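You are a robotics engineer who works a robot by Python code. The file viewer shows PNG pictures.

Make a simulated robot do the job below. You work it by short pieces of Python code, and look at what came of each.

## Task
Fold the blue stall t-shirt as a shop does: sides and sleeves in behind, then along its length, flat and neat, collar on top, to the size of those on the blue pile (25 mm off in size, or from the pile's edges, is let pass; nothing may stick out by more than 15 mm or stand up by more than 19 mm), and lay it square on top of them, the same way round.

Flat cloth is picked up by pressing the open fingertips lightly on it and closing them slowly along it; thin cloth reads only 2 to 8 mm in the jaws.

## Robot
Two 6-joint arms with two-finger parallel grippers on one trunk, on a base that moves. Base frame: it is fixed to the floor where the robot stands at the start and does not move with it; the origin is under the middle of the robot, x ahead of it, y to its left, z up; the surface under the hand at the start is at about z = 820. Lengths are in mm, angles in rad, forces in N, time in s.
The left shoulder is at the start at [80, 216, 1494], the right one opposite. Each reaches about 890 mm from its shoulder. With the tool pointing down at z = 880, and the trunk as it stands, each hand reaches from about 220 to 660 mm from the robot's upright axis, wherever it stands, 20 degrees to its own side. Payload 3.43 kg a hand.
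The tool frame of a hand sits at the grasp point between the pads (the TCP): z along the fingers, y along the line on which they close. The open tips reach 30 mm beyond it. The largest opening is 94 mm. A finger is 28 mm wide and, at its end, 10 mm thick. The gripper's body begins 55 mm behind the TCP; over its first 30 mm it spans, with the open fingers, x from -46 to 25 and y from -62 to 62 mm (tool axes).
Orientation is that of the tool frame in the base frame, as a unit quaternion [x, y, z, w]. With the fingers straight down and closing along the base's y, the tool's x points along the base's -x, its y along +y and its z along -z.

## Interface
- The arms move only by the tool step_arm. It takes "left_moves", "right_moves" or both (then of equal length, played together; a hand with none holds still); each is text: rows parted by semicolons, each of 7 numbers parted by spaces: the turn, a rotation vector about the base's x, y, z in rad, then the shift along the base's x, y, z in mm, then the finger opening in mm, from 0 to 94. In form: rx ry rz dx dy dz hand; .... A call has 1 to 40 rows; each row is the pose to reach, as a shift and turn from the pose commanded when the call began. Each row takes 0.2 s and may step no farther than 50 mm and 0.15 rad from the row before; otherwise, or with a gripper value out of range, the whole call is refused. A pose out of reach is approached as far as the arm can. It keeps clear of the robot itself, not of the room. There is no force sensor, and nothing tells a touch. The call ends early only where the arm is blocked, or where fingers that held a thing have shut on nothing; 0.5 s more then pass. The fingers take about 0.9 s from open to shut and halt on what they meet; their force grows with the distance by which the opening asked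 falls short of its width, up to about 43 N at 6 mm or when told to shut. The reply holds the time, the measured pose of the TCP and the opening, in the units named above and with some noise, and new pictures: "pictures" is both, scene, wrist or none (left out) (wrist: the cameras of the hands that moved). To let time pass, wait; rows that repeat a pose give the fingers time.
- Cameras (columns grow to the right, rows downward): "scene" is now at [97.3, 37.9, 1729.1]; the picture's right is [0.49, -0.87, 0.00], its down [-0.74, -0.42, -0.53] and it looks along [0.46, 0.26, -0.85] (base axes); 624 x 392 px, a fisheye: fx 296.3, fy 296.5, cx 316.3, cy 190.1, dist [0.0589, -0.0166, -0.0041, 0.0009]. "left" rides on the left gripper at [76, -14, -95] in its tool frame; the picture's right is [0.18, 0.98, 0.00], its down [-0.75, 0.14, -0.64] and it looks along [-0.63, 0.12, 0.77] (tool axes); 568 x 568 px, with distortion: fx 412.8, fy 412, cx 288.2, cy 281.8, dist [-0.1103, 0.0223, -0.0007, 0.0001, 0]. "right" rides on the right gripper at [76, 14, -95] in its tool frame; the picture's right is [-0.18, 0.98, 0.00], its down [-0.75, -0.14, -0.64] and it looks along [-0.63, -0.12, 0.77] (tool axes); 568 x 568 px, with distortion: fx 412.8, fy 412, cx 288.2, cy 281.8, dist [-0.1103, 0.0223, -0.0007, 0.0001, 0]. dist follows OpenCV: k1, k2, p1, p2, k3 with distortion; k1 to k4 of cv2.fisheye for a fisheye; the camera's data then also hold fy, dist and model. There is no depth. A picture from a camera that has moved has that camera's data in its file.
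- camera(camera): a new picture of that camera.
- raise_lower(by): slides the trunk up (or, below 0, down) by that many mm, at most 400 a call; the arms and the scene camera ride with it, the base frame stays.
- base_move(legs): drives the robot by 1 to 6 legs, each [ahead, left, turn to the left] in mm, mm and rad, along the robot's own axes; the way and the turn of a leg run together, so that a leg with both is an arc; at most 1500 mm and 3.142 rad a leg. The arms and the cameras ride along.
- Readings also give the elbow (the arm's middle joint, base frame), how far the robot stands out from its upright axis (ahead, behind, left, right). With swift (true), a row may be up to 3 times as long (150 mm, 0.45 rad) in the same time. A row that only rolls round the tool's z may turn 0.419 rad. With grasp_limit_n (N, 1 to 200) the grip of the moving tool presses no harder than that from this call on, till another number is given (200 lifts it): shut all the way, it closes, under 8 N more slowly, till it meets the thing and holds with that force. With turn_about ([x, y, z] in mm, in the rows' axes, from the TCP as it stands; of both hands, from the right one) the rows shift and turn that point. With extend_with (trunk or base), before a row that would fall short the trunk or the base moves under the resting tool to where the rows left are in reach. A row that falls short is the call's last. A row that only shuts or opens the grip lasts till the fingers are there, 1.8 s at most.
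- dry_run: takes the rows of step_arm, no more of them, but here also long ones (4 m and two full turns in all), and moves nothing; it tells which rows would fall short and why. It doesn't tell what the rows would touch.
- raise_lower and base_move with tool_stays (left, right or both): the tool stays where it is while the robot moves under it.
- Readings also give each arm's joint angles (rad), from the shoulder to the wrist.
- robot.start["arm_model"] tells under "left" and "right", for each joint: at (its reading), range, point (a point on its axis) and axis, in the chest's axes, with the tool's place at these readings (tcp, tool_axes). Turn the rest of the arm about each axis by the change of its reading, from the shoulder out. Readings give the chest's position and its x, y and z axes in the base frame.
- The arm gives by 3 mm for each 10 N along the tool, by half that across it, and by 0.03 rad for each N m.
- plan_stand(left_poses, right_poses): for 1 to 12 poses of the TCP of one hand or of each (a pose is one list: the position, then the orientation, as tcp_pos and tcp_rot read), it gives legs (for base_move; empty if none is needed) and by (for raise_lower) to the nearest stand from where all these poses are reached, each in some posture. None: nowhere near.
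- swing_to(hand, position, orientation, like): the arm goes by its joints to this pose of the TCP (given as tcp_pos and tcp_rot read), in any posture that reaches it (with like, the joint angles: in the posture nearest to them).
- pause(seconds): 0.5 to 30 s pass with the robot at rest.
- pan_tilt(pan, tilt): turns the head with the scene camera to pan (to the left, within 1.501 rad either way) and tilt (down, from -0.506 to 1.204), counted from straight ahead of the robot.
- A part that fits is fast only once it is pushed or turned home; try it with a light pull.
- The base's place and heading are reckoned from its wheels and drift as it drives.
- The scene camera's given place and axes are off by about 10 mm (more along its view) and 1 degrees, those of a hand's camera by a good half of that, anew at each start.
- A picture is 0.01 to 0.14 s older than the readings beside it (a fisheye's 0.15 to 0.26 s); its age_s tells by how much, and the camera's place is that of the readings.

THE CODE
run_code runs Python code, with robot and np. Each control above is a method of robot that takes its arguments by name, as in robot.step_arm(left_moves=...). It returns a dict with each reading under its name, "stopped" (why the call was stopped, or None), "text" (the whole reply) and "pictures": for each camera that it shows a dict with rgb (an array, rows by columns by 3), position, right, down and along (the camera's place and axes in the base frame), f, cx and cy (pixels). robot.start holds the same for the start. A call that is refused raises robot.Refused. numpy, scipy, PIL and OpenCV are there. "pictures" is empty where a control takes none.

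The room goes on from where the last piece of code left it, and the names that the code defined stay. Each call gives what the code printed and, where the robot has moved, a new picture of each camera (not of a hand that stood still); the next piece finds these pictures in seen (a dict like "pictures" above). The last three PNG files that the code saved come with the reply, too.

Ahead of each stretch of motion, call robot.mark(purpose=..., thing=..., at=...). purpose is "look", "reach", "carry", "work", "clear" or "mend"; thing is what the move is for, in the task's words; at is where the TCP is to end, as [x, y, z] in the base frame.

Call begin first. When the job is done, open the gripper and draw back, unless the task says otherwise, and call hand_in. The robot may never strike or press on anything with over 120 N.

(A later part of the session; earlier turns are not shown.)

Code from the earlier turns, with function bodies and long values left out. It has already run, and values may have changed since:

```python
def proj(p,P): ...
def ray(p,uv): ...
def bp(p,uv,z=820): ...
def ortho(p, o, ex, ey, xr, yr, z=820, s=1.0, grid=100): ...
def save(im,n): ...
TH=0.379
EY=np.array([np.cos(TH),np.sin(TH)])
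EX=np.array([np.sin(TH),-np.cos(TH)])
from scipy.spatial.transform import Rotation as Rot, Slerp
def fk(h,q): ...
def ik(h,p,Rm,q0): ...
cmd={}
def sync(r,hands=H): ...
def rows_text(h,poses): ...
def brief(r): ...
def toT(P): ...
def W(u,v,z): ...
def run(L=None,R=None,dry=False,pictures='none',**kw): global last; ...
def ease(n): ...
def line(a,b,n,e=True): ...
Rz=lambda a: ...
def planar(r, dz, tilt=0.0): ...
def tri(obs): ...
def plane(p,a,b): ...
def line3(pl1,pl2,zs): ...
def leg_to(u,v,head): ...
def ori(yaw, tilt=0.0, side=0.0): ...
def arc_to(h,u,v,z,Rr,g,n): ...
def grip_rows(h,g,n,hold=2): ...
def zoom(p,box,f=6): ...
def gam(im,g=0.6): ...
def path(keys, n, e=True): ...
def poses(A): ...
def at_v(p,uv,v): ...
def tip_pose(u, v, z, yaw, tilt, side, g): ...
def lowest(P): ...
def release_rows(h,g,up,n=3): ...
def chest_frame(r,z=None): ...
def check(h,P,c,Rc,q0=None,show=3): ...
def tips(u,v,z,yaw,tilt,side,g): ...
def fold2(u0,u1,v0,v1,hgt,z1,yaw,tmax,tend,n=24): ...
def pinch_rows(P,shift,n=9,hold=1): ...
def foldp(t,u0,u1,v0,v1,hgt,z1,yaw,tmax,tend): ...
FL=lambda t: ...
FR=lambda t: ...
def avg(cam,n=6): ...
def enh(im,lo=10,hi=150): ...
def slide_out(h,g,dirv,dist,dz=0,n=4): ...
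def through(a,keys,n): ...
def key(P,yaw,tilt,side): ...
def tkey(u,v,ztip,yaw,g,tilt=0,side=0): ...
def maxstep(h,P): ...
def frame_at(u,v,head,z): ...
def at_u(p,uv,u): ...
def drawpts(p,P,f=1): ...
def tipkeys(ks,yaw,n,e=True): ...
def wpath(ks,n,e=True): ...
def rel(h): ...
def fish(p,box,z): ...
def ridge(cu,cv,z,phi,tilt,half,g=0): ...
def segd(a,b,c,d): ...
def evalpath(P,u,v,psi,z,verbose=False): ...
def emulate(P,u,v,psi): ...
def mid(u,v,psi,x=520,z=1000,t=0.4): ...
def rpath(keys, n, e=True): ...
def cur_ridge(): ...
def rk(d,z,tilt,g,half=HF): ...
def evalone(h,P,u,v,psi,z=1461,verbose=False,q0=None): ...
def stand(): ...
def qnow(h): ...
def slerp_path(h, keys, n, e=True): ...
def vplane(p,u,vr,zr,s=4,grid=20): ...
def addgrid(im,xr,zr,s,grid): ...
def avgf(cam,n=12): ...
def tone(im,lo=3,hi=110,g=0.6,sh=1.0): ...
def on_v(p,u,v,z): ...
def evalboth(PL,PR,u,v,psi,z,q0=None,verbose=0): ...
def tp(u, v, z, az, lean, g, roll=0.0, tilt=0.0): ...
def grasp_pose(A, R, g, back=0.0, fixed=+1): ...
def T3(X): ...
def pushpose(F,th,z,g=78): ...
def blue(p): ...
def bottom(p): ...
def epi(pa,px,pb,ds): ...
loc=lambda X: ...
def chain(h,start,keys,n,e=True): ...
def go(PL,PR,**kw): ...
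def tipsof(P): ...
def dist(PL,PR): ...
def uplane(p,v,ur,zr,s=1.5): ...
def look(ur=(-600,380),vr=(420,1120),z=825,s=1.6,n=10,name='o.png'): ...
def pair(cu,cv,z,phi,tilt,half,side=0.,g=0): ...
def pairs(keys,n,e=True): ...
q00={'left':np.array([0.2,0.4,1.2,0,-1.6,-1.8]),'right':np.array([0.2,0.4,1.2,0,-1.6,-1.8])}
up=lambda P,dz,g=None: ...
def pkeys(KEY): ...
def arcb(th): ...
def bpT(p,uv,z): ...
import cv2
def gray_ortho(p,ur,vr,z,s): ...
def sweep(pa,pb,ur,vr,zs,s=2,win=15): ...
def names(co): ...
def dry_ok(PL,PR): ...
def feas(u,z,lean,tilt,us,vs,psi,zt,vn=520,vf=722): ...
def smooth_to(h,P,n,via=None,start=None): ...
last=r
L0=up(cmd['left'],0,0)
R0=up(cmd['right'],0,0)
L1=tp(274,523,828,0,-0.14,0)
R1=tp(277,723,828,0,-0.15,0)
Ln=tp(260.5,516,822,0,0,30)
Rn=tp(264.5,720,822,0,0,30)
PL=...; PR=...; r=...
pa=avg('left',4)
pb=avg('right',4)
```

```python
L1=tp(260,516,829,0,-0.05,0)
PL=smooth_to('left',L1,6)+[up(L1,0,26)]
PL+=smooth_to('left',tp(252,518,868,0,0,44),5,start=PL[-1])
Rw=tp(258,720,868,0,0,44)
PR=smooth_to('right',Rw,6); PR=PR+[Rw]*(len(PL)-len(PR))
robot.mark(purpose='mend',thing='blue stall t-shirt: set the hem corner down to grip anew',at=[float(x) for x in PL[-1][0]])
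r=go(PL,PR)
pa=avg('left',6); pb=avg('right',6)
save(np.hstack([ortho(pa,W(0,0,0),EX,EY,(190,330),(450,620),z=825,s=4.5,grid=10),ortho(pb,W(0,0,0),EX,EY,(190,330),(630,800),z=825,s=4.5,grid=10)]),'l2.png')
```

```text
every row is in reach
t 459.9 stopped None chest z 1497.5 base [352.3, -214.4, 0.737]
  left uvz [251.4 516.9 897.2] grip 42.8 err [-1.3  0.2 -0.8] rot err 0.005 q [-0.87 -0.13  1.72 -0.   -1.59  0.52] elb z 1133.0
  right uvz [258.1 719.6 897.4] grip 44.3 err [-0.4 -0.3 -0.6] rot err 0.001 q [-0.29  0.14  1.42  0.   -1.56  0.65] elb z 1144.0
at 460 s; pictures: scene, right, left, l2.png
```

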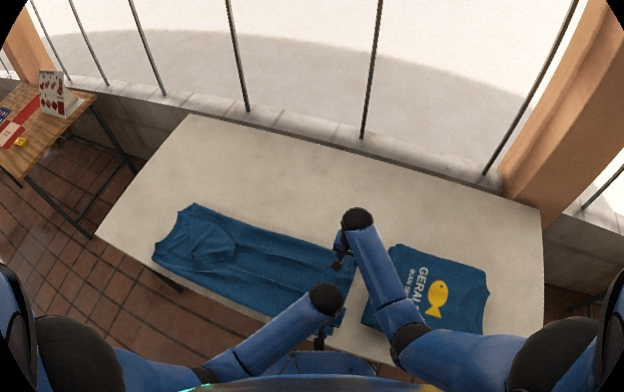

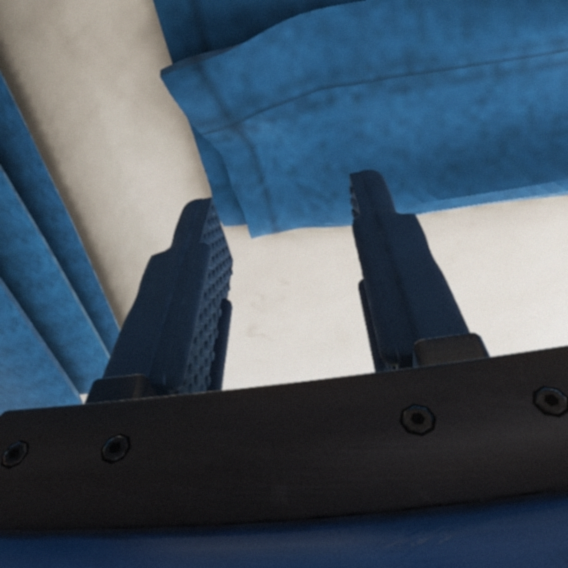

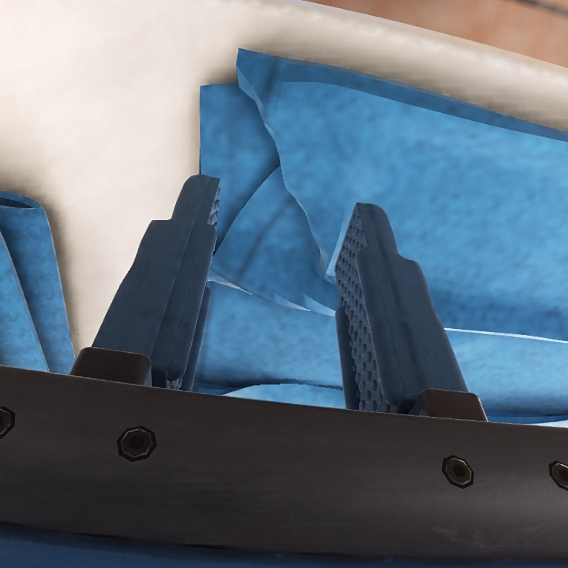

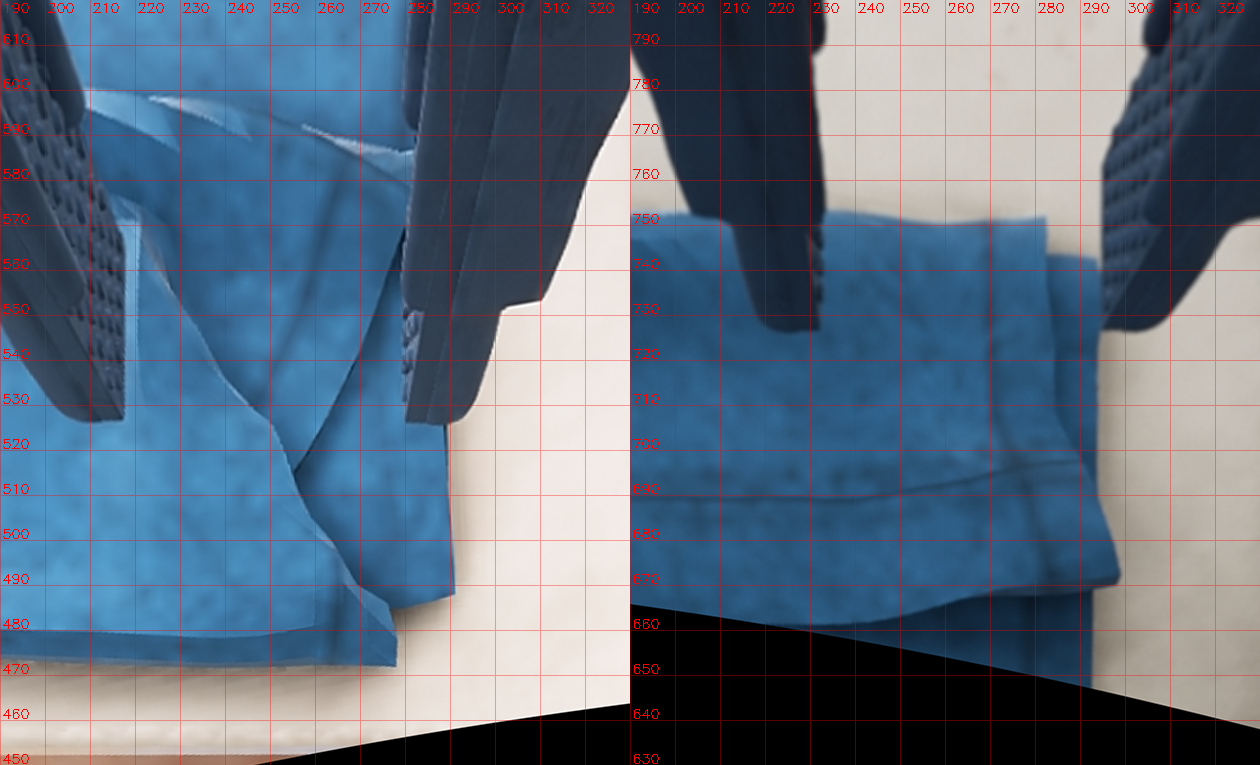

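```python
g0=52; uA=199
S0=tp(uA+g0/2,536,823.6,0,0,g0)
PL=smooth_to('left',up(S0,24),4)+smooth_to('left',S0,4,start=up(S0,24))+[S0]
for i in range(1,9):
    g=g0+3.6*i; b=min(8,max(0,i-0.7))
    PL.append(tp(uA+(g0+3.6*b)/2+0.2*i,536,823.6,0,0,g))
S1=tp(uA+(g0+28.8)/2+1.6,536,823.6,0,0,g0+28.8)
PL+=[S1,up(S1,8)]+smooth_to('left',tp(272,486,868,0,0,42),6,via=W(245,530,905),start=up(S1,8))
Rw=tp(277,740,868,0,0,40)
PR=[cmd['right']]*(len(PL)-6)+smooth_to('right',Rw,6)
print(maxstep('left',PL))
robot.mark(purpose='mend',thing='blue stall t-shirt: smooth the pleat at the hem',at=[float(x) for x in S1[0]])
r=go(PL,PR)
pa=avg('left',6); pb=avg('right',6)
save(np.hstack([ortho(pa,W(0,0,0),EX,EY,(190,330),(450,620),z=825,s=4.5,grid=10),ortho(pb,W(0,0,0),EX,EY,(190,330),(630,800),z=825,s=4.5,grid=10)]),'l2.png')
```

```text
(np.float64(15.2), 0.0)
every row is in reach
t 465.4 stopped None chest z 1497.5 base [352.3, -214.4, 0.737]
  left uvz [271.8 485.3 897. ] grip 41.8 err [-0.7 -0.1 -1. ] rot err 0.006 q [-0.99 -0.17  1.76 -0.01 -1.58  0.63] elb z 1134.0
  right uvz [277.2 740.2 896.9] grip 41.2 err [ 0.2 -0.2 -1.1] rot err 0.001 q [-0.23  0.16  1.4   0.   -1.55  0.58] elb z 1145.0
at 465 s; pictures: scene, right, left, l2.png
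```

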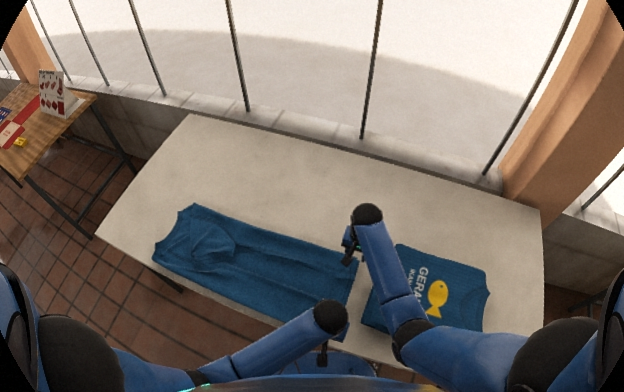

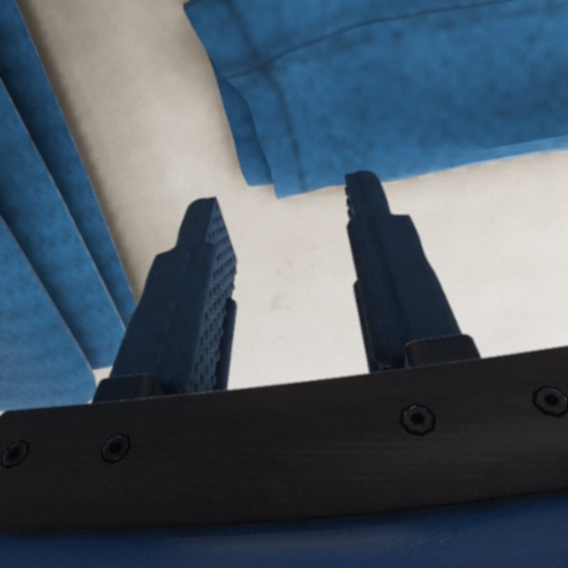

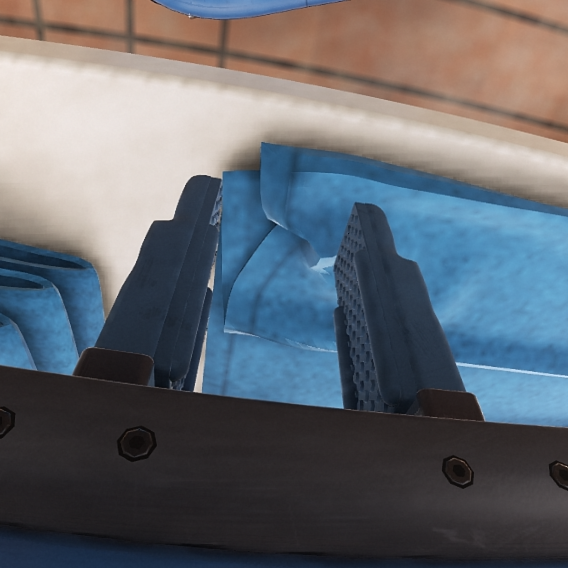

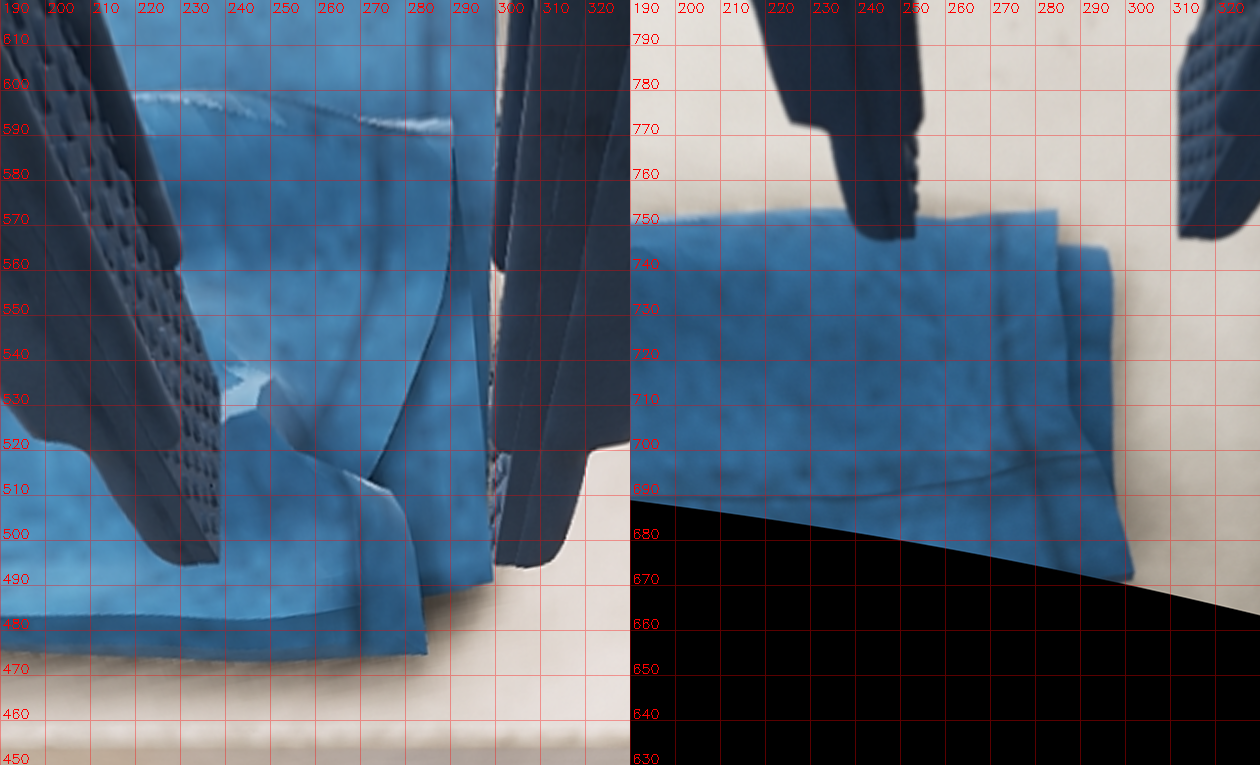

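```python
gl,gr=42,39
for ll in (-0.14,-0.11,-0.08,-0.04):
    Ln=tp(283,484,821.5,0,ll,gl); Rn=tp(282.5,740,821.5,0,-0.15,gr)
    PL=smooth_to('left',up(Ln,12),4)+[up(Ln,6),up(Ln,2),Ln,Ln]
    PR=smooth_to('right',up(Rn,12),4)+[up(Rn,6),up(Rn,2),Rn,Rn]
    ok,t=dry_ok(PL,PR); print(ll,ok,t[:150])
    if ok: break
if ok:
    robot.mark(purpose='reach',thing='blue stall t-shirt: hem corners',at=[float(x) for x in Ln[0]])
    r=go(PL,PR)
    pa=avg('left',4); pb=avg('right',4)
    save(np.hstack([zoom(pa,(100,30,480,330),2),zoom(pb,(100,30,480,330),2)]),'l2.png')
```

```text
-0.14 False left hand would fall short: row 3, 4, 5, 6, 7, 8 (row 3: the arm would meet the robot's body; short by 4.0 mm and 0.017 rad; no clear posture reaches 
-0.11 False left hand would fall short: row 4, 5, 6, 7, 8 (row 4: the arm would meet the robot's body; short by 7.0 mm and 0.017 rad; no clear posture reaches the
-0.08 True every row is in reach
every row is in reach
every row is in reach
t 467.1 stopped None chest z 1497.7 base [352.2, -214.4, 0.737]
  left uvz [285.9 483.  852.4] grip 41.8 err [-0.7 -0.8  1. ] rot err 0.009 q [-1.07 -0.1   1.54 -0.07 -1.49  0.72] elb z 1134.0
  right uvz [287.2 740.1 853.9] grip 38.3 err [ 0.1 -0.2  2.7] rot err 0.004 q [-0.14  0.13  1.29  0.13 -1.34  0.47] elb z 1143.0
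at 467 s; pictures: scene, right, left, l2.png
```

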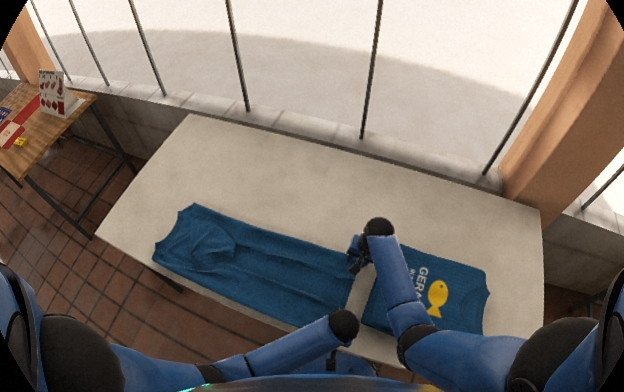

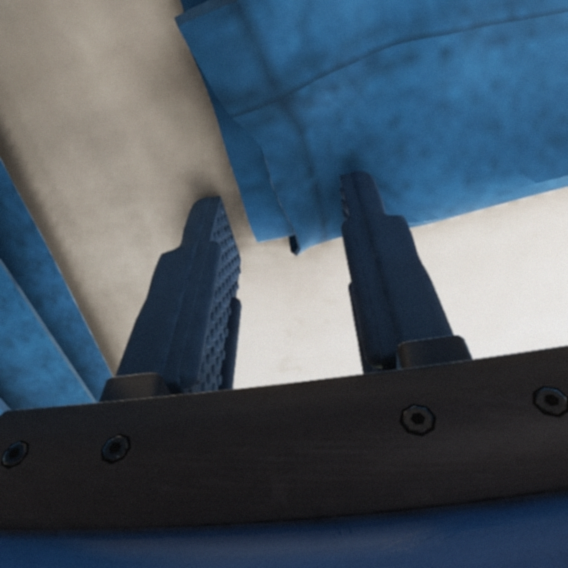

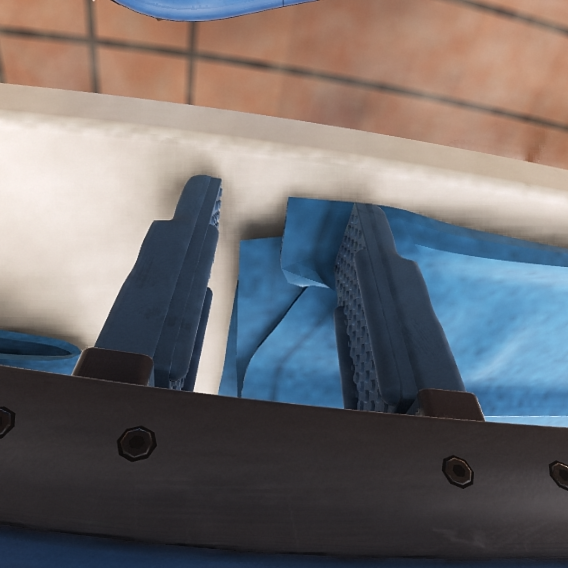

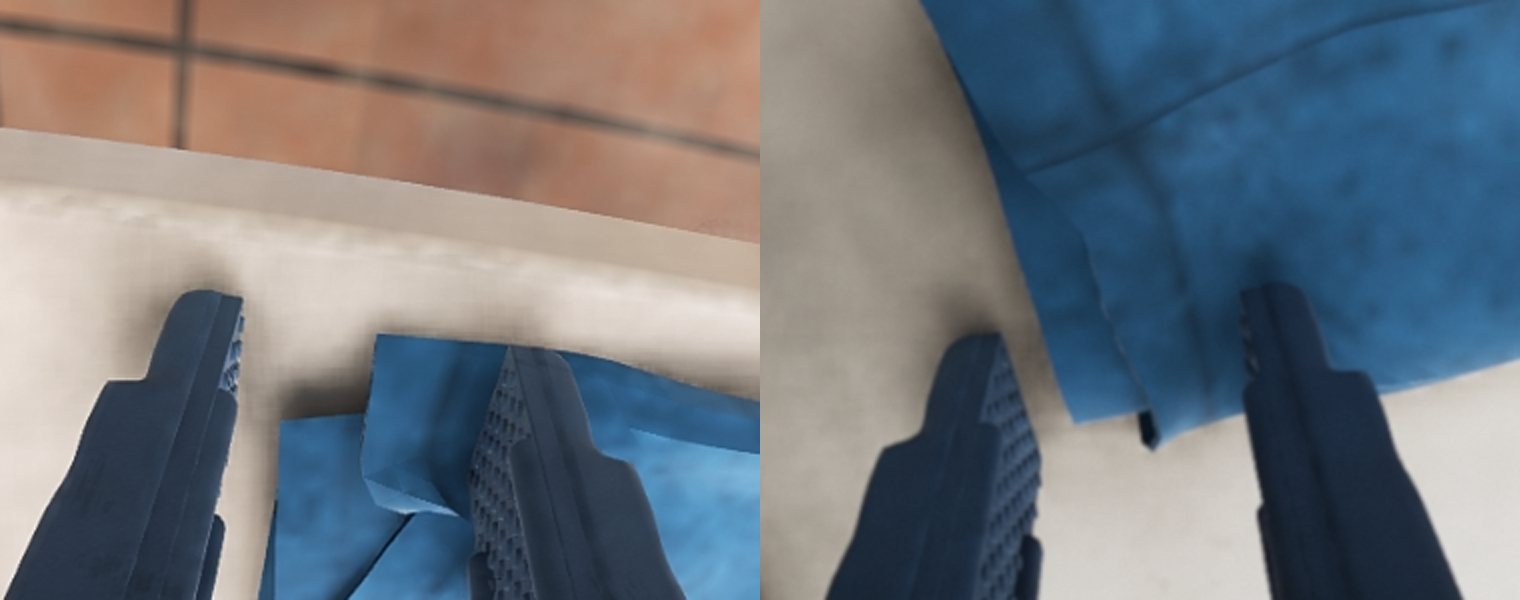

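```python
def footprint(P,g):
    out=[]
    for sy in (-1,1):
        for (x,y) in ((-14,0),(14,0),(14,10),(-14,10)):
            out.append(P[0]+P[1].apply([x,sy*(g/2+y),30]))
    return np.array(out)
def ortho_fp(p,h,ur,vr,z,s=6):
    im=np.ascontiguousarray(ortho(p,W(0,0,0),EX,EY,ur,vr,z=z,s=s,grid=10))
    P=(np.array(last[h+'_tcp_pos']),Rot.from_quat(last[h+'_tcp_rot']))
    F=footprint(P,last[h+'_grip_width'])
    px=np.array([[(toT(f)[0]-ur[0])*s,(vr[1]-toT(f)[1])*s] for f in F]).astype(np.int32)
    cv2.polylines(im,[px[:4].reshape(-1,1,2),px[4:].reshape(-1,1,2)],True,(255,255,0),1)
    return im
save(np.hstack([ortho_fp(pa,'left',(235,330),(450,560),824),ortho_fp(pb,'right',(235,330),(670,780),824)]),'l2.png')
```

```text
at 467 s; pictures: l2.png
```

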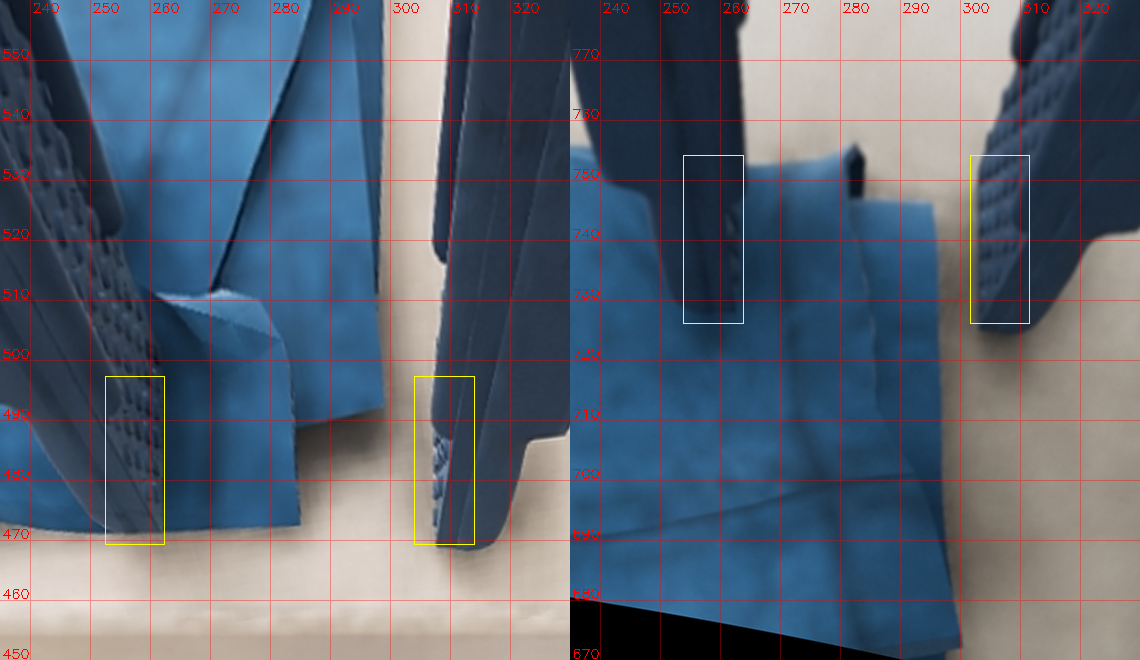

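```python
Ln=tp(282.5,490,820.5,0,-0.08,gl)
PL=[up(cmd['left'],9),up(Ln,12),up(Ln,5),Ln,Ln]
PR=[Rn]*5
for f in (.88,.75,.62,.5,.38,.2,0,0):
    PL.append(up(Ln,-0.8*(1-f),round(gl*f))); PR.append(up(Rn,-1.2*(1-f),round(gr*f)))
r=go(PL,PR)
if r is not None and r['stopped']:
    sync(last); r=go([up(cmd['left'],-1,0)],[up(cmd['right'],-1,0)])
pa=avg('left',4); pb=avg('right',4)
save(np.hstack([zoom(pa,(170,80,420,330),3),gam(zoom(pb,(170,80,420,330),3),0.7)]),'l2.png')
```

```text
every row is in reach
t 476.4 stopped None chest z 1497.5 base [352.3, -214.4, 0.737]
  left uvz [286.2 489.9 853.4] grip 6.7 err [ 0.4 -1.2  3.8] rot err 0.010 q [-1.06 -0.09  1.54 -0.07 -1.49  0.71] elb z 1133.0
  right uvz [286.3 740.1 852.9] grip 3.4 err [-0.2  0.6  2.9] rot err 0.004 q [-0.14  0.13  1.28  0.14 -1.34  0.47] elb z 1143.0
at 476 s; pictures: scene, right, left, l2.png
```

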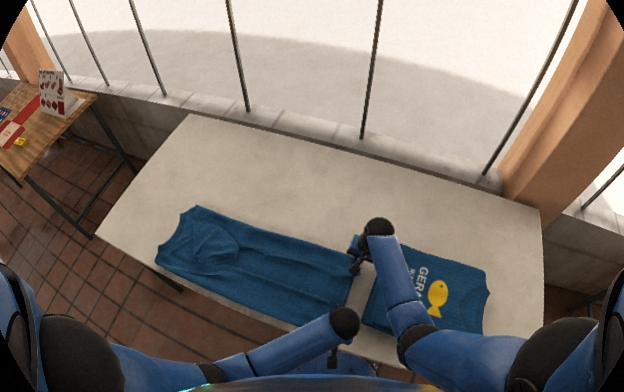

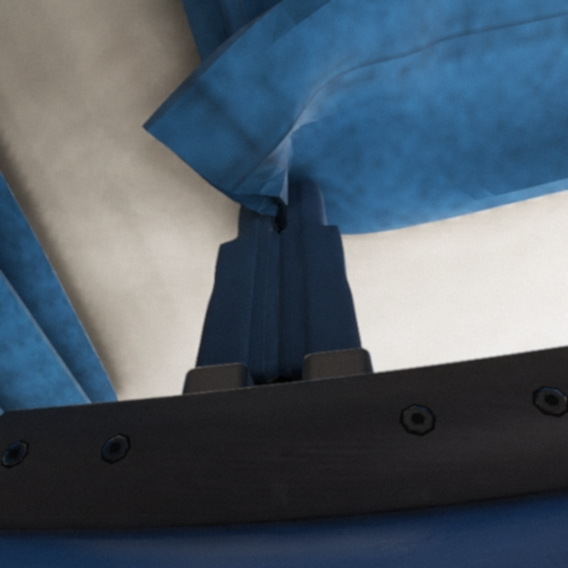

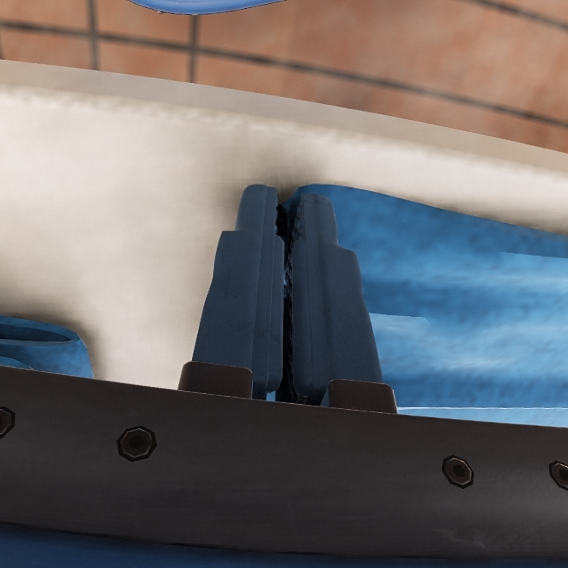

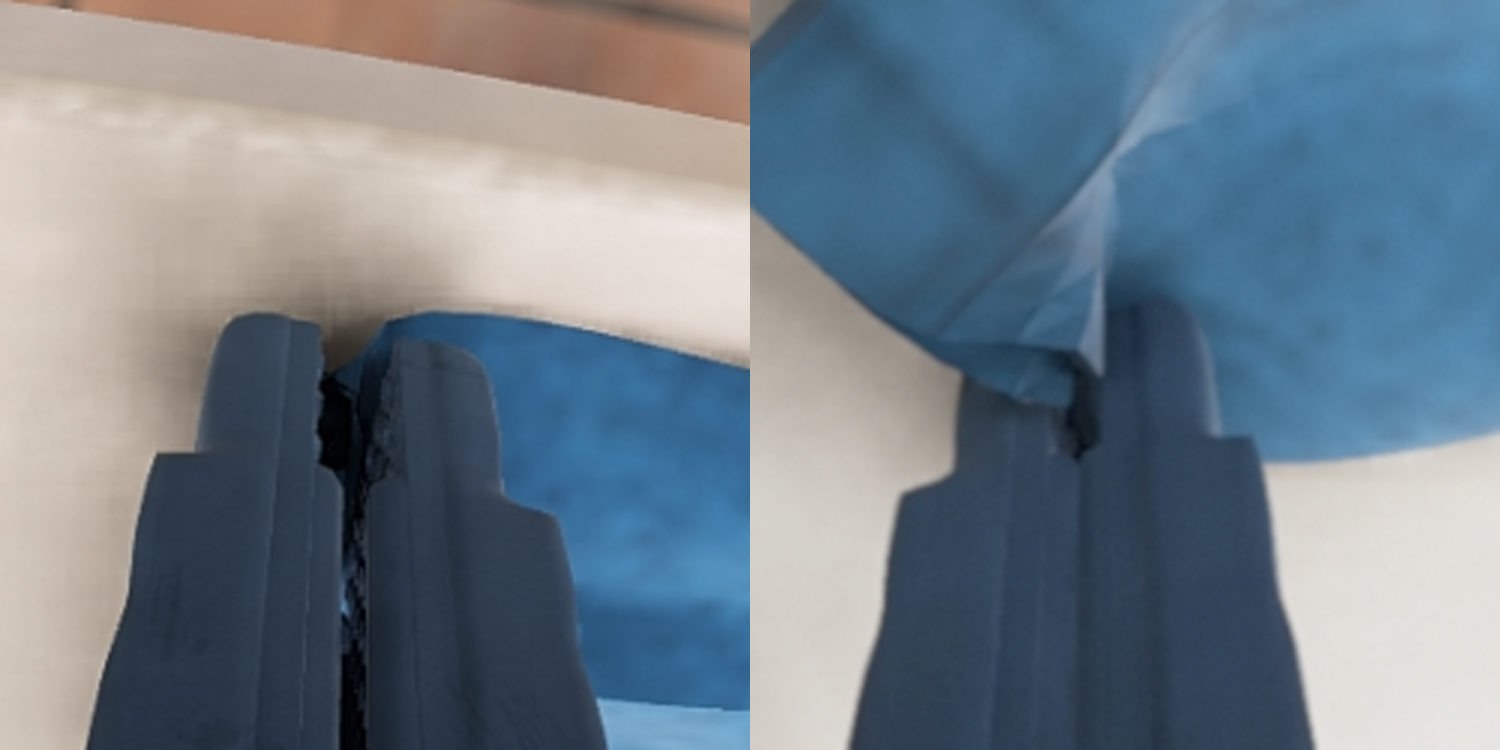

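```python
PL=smooth_to('left',tp(222,489,892,0,-0.05,0,0,0.03),7); PR=smooth_to('right',tp(222,741,892,0,-0.08,0,0,0.03),7)
robot.mark(purpose='work',thing='blue stall t-shirt: fold the hem up to the shoulders',at=[float(x) for x in PL[-1][0]])
r=go(PL,PR)
p=look((-460,400),(420,850),824,1.6,n=10)
```

```text
every row is in reach
t 478.2 stopped None chest z 1497.4 base [352.3, -214.4, 0.737]
  left uvz [222.9 487.4 921.6] grip 5.9 err [-0.9  0.3 -0.3] rot err 0.003 q [-0.88 -0.24  1.9  -0.06 -1.65  0.52] elb z 1137.0
  right uvz [224.6 740.  921. ] grip 3.4 err [-0.  -0.3 -0.9] rot err 0.004 q [-0.3   0.2   1.41  0.05 -1.54  0.66] elb z 1150.0
at 478 s; pictures: scene, right, left, o.png
```

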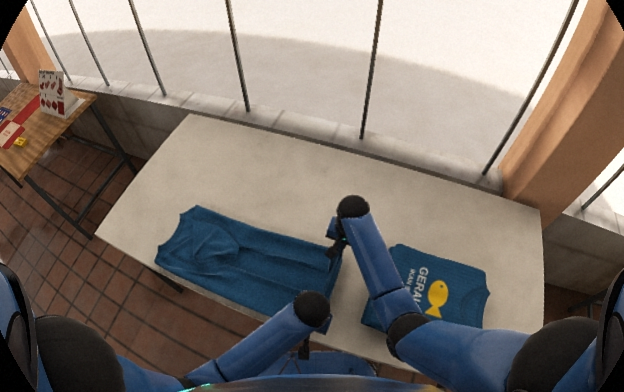

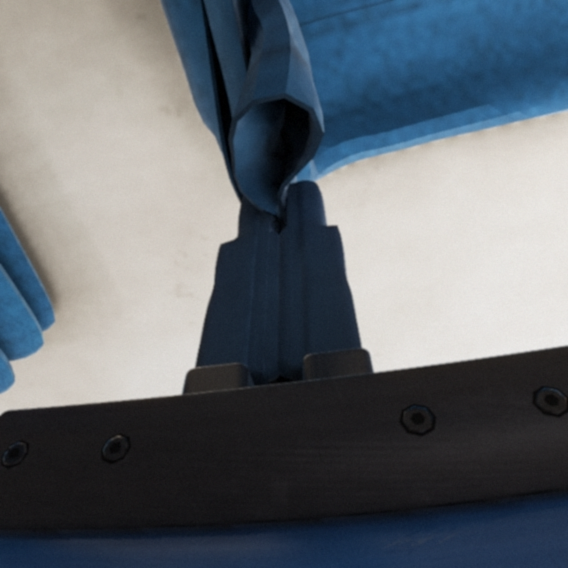

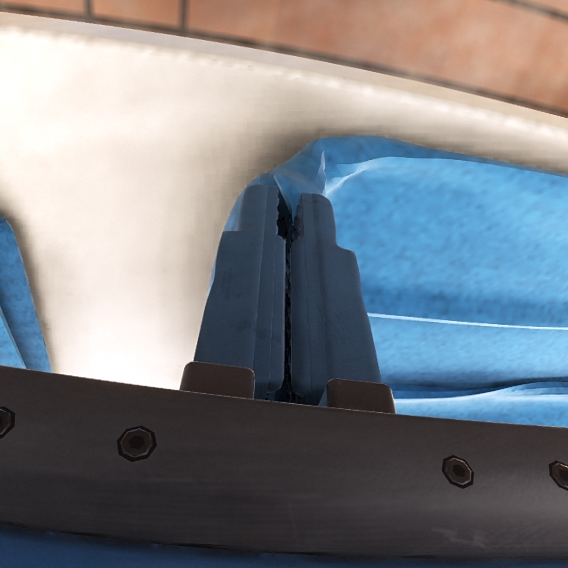

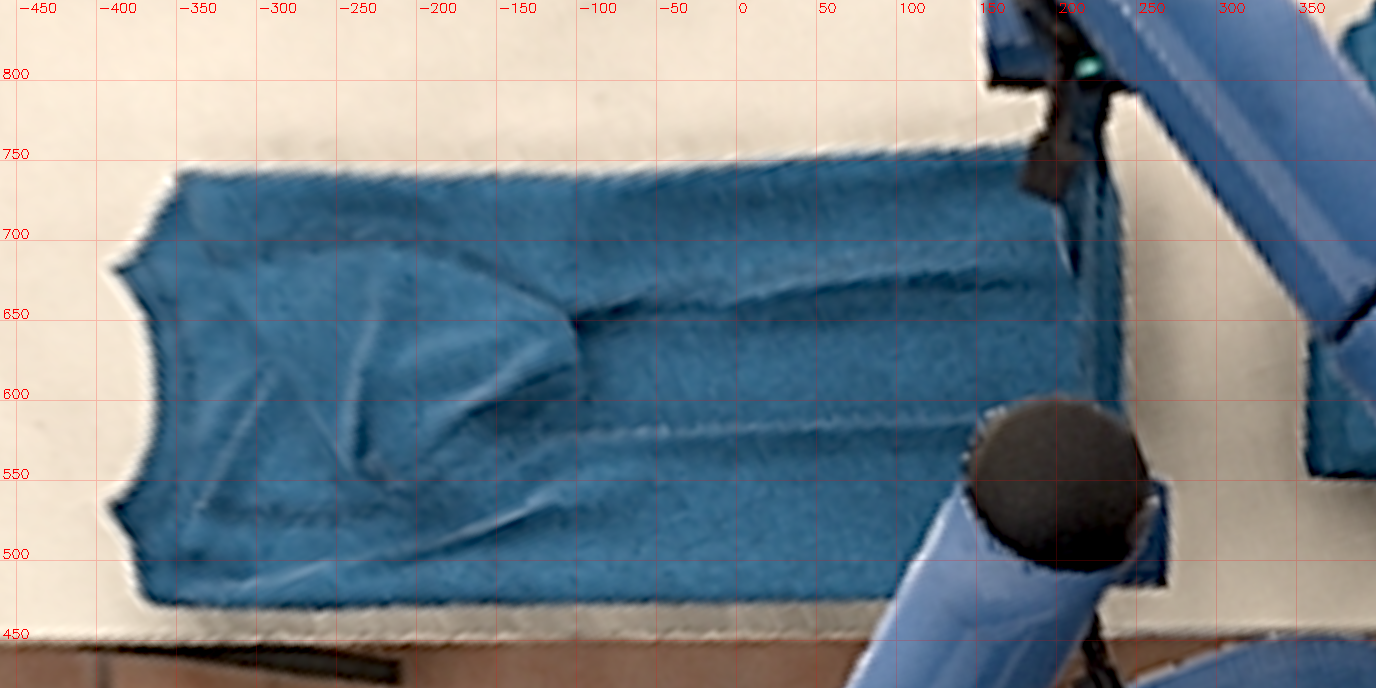

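```python
def hp(u,z,lean,tilt,vc=613,half=130,g=0,sk=0.0):
    return tp(u-sk,vc-half,z,0,lean,g,0,tilt),tp(u+sk,vc+half,z,0,lean,g,0,tilt)
def ok2(P,st):
    m,_=evalboth([P[0]],[P[1]],*st,q0=q00)
    return (m['err']<0.5 and m['clear']>95 and m['q5']>0.04 and m['elb']>206 and m['q3min']>0.5),m
st=stand()
for (u,z) in [(150,958),(80,1028),(20,1088),(-21,1124),(-60,1094),(-100,1054),(-130,1024),(-160,994)]:
    print(u,z,[(l,t) for l in (0,-.15,-.3,-.45,-.6,-.8) for t in (0.1,0.25,0.4,0.55) if ok2(hp(u,z,l,t),st)[0]])
print('second stand')
for st2 in [(-150,250,.3,1497),(-120,250,.3,1497),(-100,250,.25,1497),(-130,220,.2,1497),(-120,250,.15,1497)]:
    print(st2)
    for (u,z) in [(-100,1054),(-130,1024),(-230,924),(-325,842)]:
        print('   ',u,z,[(l,t) for l in (.5,.3,0,-.15,-.3) for t in (0,0.15,0.3,0.45) if ok2(hp(u,z,l,t),st2)[0]])
```

```text
150 958 [(0, 0.1), (0, 0.25), (0, 0.4), (0, 0.55), (-0.15, 0.1), (-0.15, 0.25), (-0.15, 0.4), (-0.15, 0.55), (-0.3, 0.1), (-0.3, 0.25), (-0.3, 0.4), (-0.3, 0.55), (-0.45, 0.1), (-0.45, 0.25), (-0.45, 0.4), (-0.45, 0.55), (-0.6, 0.25), (-0.6, 0.4), (-0.6, 0.55), (-0.8, 0.55)]
80 1028 [(0, 0.25), (0, 0.4), (0, 0.55), (-0.15, 0.25), (-0.15, 0.4), (-0.15, 0.55), (-0.3, 0.25), (-0.3, 0.4), (-0.3, 0.55), (-0.45, 0.25), (-0.45, 0.4), (-0.45, 0.55), (-0.6, 0.25), (-0.6, 0.4), (-0.6, 0.55), (-0.8, 0.55)]
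20 1088 [(-0.45, 0.25), (-0.6, 0.25), (-0.6, 0.4), (-0.6, 0.55), (-0.8, 0.4), (-0.8, 0.55)]
-21 1124 [(-0.8, 0.25), (-0.8, 0.4), (-0.8, 0.55)]
-60 1094 [(-0.3, 0.25), (-0.45, 0.25), (-0.6, 0.1), (-0.6, 0.25), (-0.6, 0.4), (-0.6, 0.55), (-0.8, 0.1), (-0.8, 0.25), (-0.8, 0.4), (-0.8, 0.55)]
-100 1054 [(-0.3, 0.1), (-0.45, 0.1), (-0.6, 0.1), (-0.6, 0.25), (-0.6, 0.4), (-0.6, 0.55), (-0.8, 0.1), (-0.8, 0.25), (-0.8, 0.4), (-0.8, 0.55)]
-130 1024 [(-0.45, 0.1), (-0.6, 0.1), (-0.8, 0.1), (-0.8, 0.25), (-0.8, 0.4), (-0.8, 0.55)]
-160 994 [(-0.8, 0.25)]
second stand
(-150, 250, 0.3, 1497)
    -100 1054 [(0.5, 0.45), (0.3, 0.45), (0, 0.45)]
    -130 1024 [(0.5, 0.45), (0.3, 0.3), (0.3, 0.45), (0, 0.3), (0, 0.45), (-0.15, 0.45)]
    -230 924 [(0.5, 0), (0.5, 0.15), (0.5, 0.3), (0.5, 0.45), (0.3, 0), (0.3, 0.15), (0.3, 0.3), (0.3, 0.45), (0, 0), (0, 0.15), (0, 0.3), (0, 0.45), (-0.15, 0), (-0.15, 0.15), (-0.15, 0.3), (-0.15, 0.45), (-0.3, 0), (-0.3, 0.15), (-0.3, 0.3), (-0.3, 0.45)]
    -325 842 [(0.3, 0.45), (0, 0), (0, 0.15), (0, 0.3), (0, 0.45), (-0.15, 0), (-0.15, 0.15), (-0.15, 0.3), (-0.15, 0.45), (-0.3, 0), (-0.3, 0.15), (-0.3, 0.3), (-0.3, 0.45)]
(-120, 250, 0.3, 1497)
    -100 1054 [(0.3, 0.45), (0, 0.45)]
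    -130 1024 [(0.5, 0.45), (0.3, 0.3), (0.3, 0.45), (0, 0.3), (0, 0.45), (-0.15, 0.45)]
    -230 924 [(0.5, 0), (0.5, 0.15), (0.5, 0.3), (0.5, 0.45), (0.3, 0), (0.3, 0.15), (0.3, 0.3), (0.3, 0.45), (0, 0), (0, 0.15), (0, 0.3), (0, 0.45), (-0.15, 0), (-0.15, 0.15), (-0.15, 0.3), (-0.15, 0.45), (-0.3, 0), (-0.3, 0.15), (-0.3, 0.3), (-0.3, 0.45)]
    -325 842 [(0, 0), (0, 0.15), (0, 0.3), (0, 0.45), (-0.15, 0), (-0.15, 0.15), (-0.15, 0.3), (-0.15, 0.45), (-0.3, 0), (-0.3, 0.15), (-0.3, 0.3), (-0.3, 0.45)]
(-100, 250, 0.25, 1497)
    -100 1054 [(0.3, 0.45), (0, 0.45)]
    -130 1024 [(0.5, 0.45), (0.3, 0.3), (0.3, 0.45), (0, 0.3), (0, 0.45), (-0.15, 0.45)]
    -230 924 [(0.5, 0), (0.5, 0.15), (0.5, 0.3), (0.5, 0.45), (0.3, 0), (0.3, 0.15), (0.3, 0.3), (0.3, 0.45), (0, 0), (0, 0.15), (0, 0.3), (0, 0.45), (-0.15, 0), (-0.15, 0.15), (-0.15, 0.3), (-0.15, 0.45), (-0.3, 0), (-0.3, 0.15), (-0.3, 0.3), (-0.3, 0.45)]
    -325 842 [(0, 0.15), (0, 0.3), (0, 0.45), (-0.15, 0), (-0.15, 0.15), (-0.15, 0.3), (-0.15, 0.45), (-0.3, 0), (-0.3, 0.15), (-0.3, 0.3), (-0.3, 0.45)]
(-130, 220, 0.2, 1497)
    -100 1054 [(0.5, 0.45), (0.3, 0.3), (0.3, 0.45), (0, 0.45)]
    -130 1024 [(0.5, 0.3), (0.5, 0.45), (0.3, 0.3), (0.3, 0.45), (0, 0.3), (0, 0.45), (-0.15, 0.45)]
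    -230 924 [(0.5, 0.15), (0.5, 0.3), (0.5, 0.45), (0.3, 0), (0.3, 0.15), (0.3, 0.3), (0.3, 0.45), (0, 0), (0, 0.15), (0, 0.3), (0, 0.45), (-0.15, 0), (-0.15, 0.15), (-0.15, 0.3), (-0.15, 0.45), (-0.3, 0), (-0.3, 0.15), (-0.3, 0.3), (-0.3, 0.45)]
    -325 842 [(0, 0.3), (0, 0.45), (-0.15, 0.15), (-0.15, 0.3), (-0.15, 0.45), (-0.3, 0), (-0.3, 0.15), (-0.3, 0.3), (-0.3, 0.45)]
(-120, 250, 0.15, 1497)
    -100 1054 [(0.5, 0.45), (0.3, 0.45), (0, 0.45)]
    -130 1024 [(0.5, 0.45), (0.3, 0.3), (0.3, 0.45), (0, 0.3), (0, 0.45), (-0.15, 0.45)]
    -230 924 [(0.5, 0.15), (0.5, 0.3), (0.5, 0.45), (0.3, 0), (0.3, 0.15), (0.3, 0.3), (0.3, 0.45), (0, 0), (0, 0.15), (0, 0.3), (0, 0.45), (-0.15, 0), (-0.15, 0.15), (-0.15, 0.3), (-0.15, 0.45), (-0.3, 0), (-0.3, 0.15), (-0.3, 0.3), (-0.3, 0.45)]
    -325 842 [(0, 0.3), (0, 0.45), (-0.15, 0.15), (-0.15, 0.3), (-0.15, 0.45), (-0.3, 0), (-0.3, 0.15), (-0.3, 0.3), (-0.3, 0.45)]
at 478 s; pictures: none, as the robot has not moved
```

```python
for z in (1054,1044,1034):
  Ht=z-824; uu=283-Ht; D=2*(304-Ht)
  for l,t in ((0,0.45),(0.1,0.42),(0,0.38)):
    res=[]
    for us in (329.5,329.5-D,100,0,-100,-150,-190,-220):
        u=uu if us>300 else uu-D
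        o,m=ok2(hp(u,z,l,t),(us,248,.358,1497.5)); res.append((int(o),m['q5'],int(m['elb']),int(m['clear'])))
    print(z,l,t,res)
for us in (-150,-190,-220):
    for zt in (1497,1440):
        print(us,zt,[(l,t) for l in (.5,.35,.2,0,-.15) for t in (0,0.15) if ok2(hp(-325,842,l,t),(us,248,.358,zt))[0]], [(l) for l in (0,-0.1,0.15) if ok2(hp(-345,826,l,0,half=122),(us,248,.358,zt))[0]])
```

```text
1054 0 0.45 [(1, 0.33, 234, 200), (1, 0.33, 234, 200), (1, 0.26, 234, 185), (1, 0.24, 231, 160), (1, 0.15, 230, 122), (0, 0.13, 209, 94), (0, 0.12, 177, 67), (0, 0.13, 154, 42)]
1054 0.1 0.42 [(1, 0.26, 210, 201), (1, 0.26, 210, 201), (1, 0.18, 239, 184), (1, 0.15, 233, 158), (1, 0.18, 232, 121), (1, 0.2, 224, 97), (0, 0.19, 193, 71), (0, 0.19, 170, 49)]
1054 0 0.38 [(1, 0.29, 232, 204), (1, 0.29, 232, 204), (1, 0.21, 241, 187), (1, 0.18, 236, 161), (1, 0.1, 233, 120), (0, 0.08, 201, 92), (0, 0.08, 171, 64), (0, 0.09, 149, 41)]
1044 0 0.45 [(1, 0.34, 242, 200), (1, 0.34, 242, 200), (1, 0.29, 233, 189), (1, 0.27, 230, 165), (1, 0.19, 230, 128), (1, 0.16, 220, 102), (0, 0.15, 188, 75), (0, 0.15, 165, 51)]
1044 0.1 0.42 [(1, 0.27, 221, 201), (1, 0.27, 221, 201), (1, 0.21, 239, 188), (1, 0.18, 233, 163), (1, 0.21, 232, 128), (1, 0.24, 229, 104), (0, 0.22, 204, 80), (0, 0.22, 181, 59)]
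1044 0 0.38 [(1, 0.31, 243, 204), (1, 0.31, 243, 204), (1, 0.25, 241, 191), (1, 0.21, 235, 165), (1, 0.14, 233, 126), (1, 0.11, 212, 100), (0, 0.11, 182, 72), (0, 0.11, 160, 49)]
1034 0 0.45 [(1, 0.36, 239, 200), (1, 0.36, 239, 200), (1, 0.32, 234, 192), (1, 0.3, 230, 170), (1, 0.24, 230, 135), (1, 0.2, 227, 109), (0, 0.18, 200, 84), (0, 0.18, 176, 60)]
1034 0.1 0.42 [(1, 0.29, 232, 200), (1, 0.29, 232, 200), (1, 0.25, 240, 191), (1, 0.21, 232, 168), (1, 0.23, 231, 135), (1, 0.27, 229, 111), (0, 0.26, 215, 89), (0, 0.25, 192, 67)]
1034 0 0.38 [(1, 0.32, 247, 203), (1, 0.32, 247, 203), (1, 0.28, 241, 194), (1, 0.24, 234, 170), (1, 0.18, 232, 133), (1, 0.15, 223, 107), (0, 0.14, 193, 80), (0, 0.14, 170, 58)]
-150 1497 [(0.2, 0), (0.2, 0.15), (0, 0), (0, 0.15), (-0.15, 0), (-0.15, 0.15)] [0, -0.1]
-150 1440 [(0.35, 0), (0.35, 0.15), (0.2, 0), (0.2, 0.15), (0, 0), (0, 0.15), (-0.15, 0), (-0.15, 0.15)] [0, -0.1, 0.15]
-190 1497 [(0.35, 0.15), (0.2, 0), (0.2, 0.15), (0, 0), (0, 0.15), (-0.15, 0), (-0.15, 0.15)] [0, -0.1, 0.15]
-190 1440 [(0.5, 0), (0.5, 0.15), (0.35, 0), (0.35, 0.15), (0.2, 0), (0.2, 0.15), (0, 0), (0, 0.15), (-0.15, 0), (-0.15, 0.15)] [0, -0.1, 0.15]
-220 1497 [(0.5, 0.15), (0.35, 0), (0.35, 0.15), (0.2, 0), (0.2, 0.15), (0, 0), (0, 0.15), (-0.15, 0), (-0.15, 0.15)] [0, -0.1, 0.15]
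-220 1440 [(0.5, 0), (0.5, 0.15), (0.35, 0), (0.35, 0.15), (0.2, 0), (0.2, 0.15), (0, 0), (0, 0.15), (-0.15, 0), (-0.15, 0.15)] [0, -0.1, 0.15]
at 478 s; pictures: none, as the robot has not moved
```

```python
keys=[hp(190,924,0,0.1,614.5,129),hp(125,988,0.03,0.28,614,130),hp(61,1047,0.1,0.42,613,130)]
PL=slerp_path('left',[k[0] for k in keys],14); PR=slerp_path('right',[k[1] for k in keys],14)
robot.mark(purpose='work',thing='blue stall t-shirt: fold the hem up to the shoulders',at=[float(x) for x in hp(-103,1047,0.1,0.42)[0][0]])
r=go(PL,PR)
if r is not None and r['stopped'] is None:
    s0=stand(); lg=leg_to(s0[0]-164,s0[1]-2,TH+s0[2]); print(lg)
    r=robot.base_move(legs=[[float(x) for x in lg]]); sync(r); last=r; brief(r); print(stand())
    print(T3(tipsof(cmd['left'])),T3(tipsof(cmd['right'])))
    p=look((-460,400),(420,850),824,1.6,n=10)
```

```text
every row is in reach
t 481.8 stopped None chest z 1497.5 base [352.3, -214.4, 0.737]
  left uvz [  58.3  470.2 1073. ] grip 5.8 err [-0.5 -0.5 -1.3] rot err 0.005 q [ 0.06 -0.54  2.52  0.26 -1.62 -0.38] elb z 1168.0
  right uvz [  57.7  730.1 1073.8] grip 3.4 err [-0.8 -0.  -0.5] rot err 0.003 q [-0.72  0.52  1.34 -0.42 -1.74  1.  ] elb z 1203.0
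[55.6, 154.3, 0.0]
t 483.4 stopped None chest z 1497.5 base [292.8, -63.0, 0.738]
  left uvz [-101.5  468.4 1074.1] grip 5.8 err [0. 0. 0.] rot err 0.000 q [ 0.06 -0.54  2.52  0.26 -1.62 -0.38] elb z 1168.0
  right uvz [-101.7  728.3 1074.5] grip 3.4 err [0. 0. 0.] rot err 0.000 q [-0.72  0.52  1.35 -0.42 -1.74  1.  ] elb z 1202.0
(np.float64(166.8627569554561), np.float64(248.71200280892035), 0.359, 1497.5)
[ -98.7  480.7 1046.9] [ -98.9  740.5 1047.2]
at 484 s; pictures: scene, right, left, o.png
```

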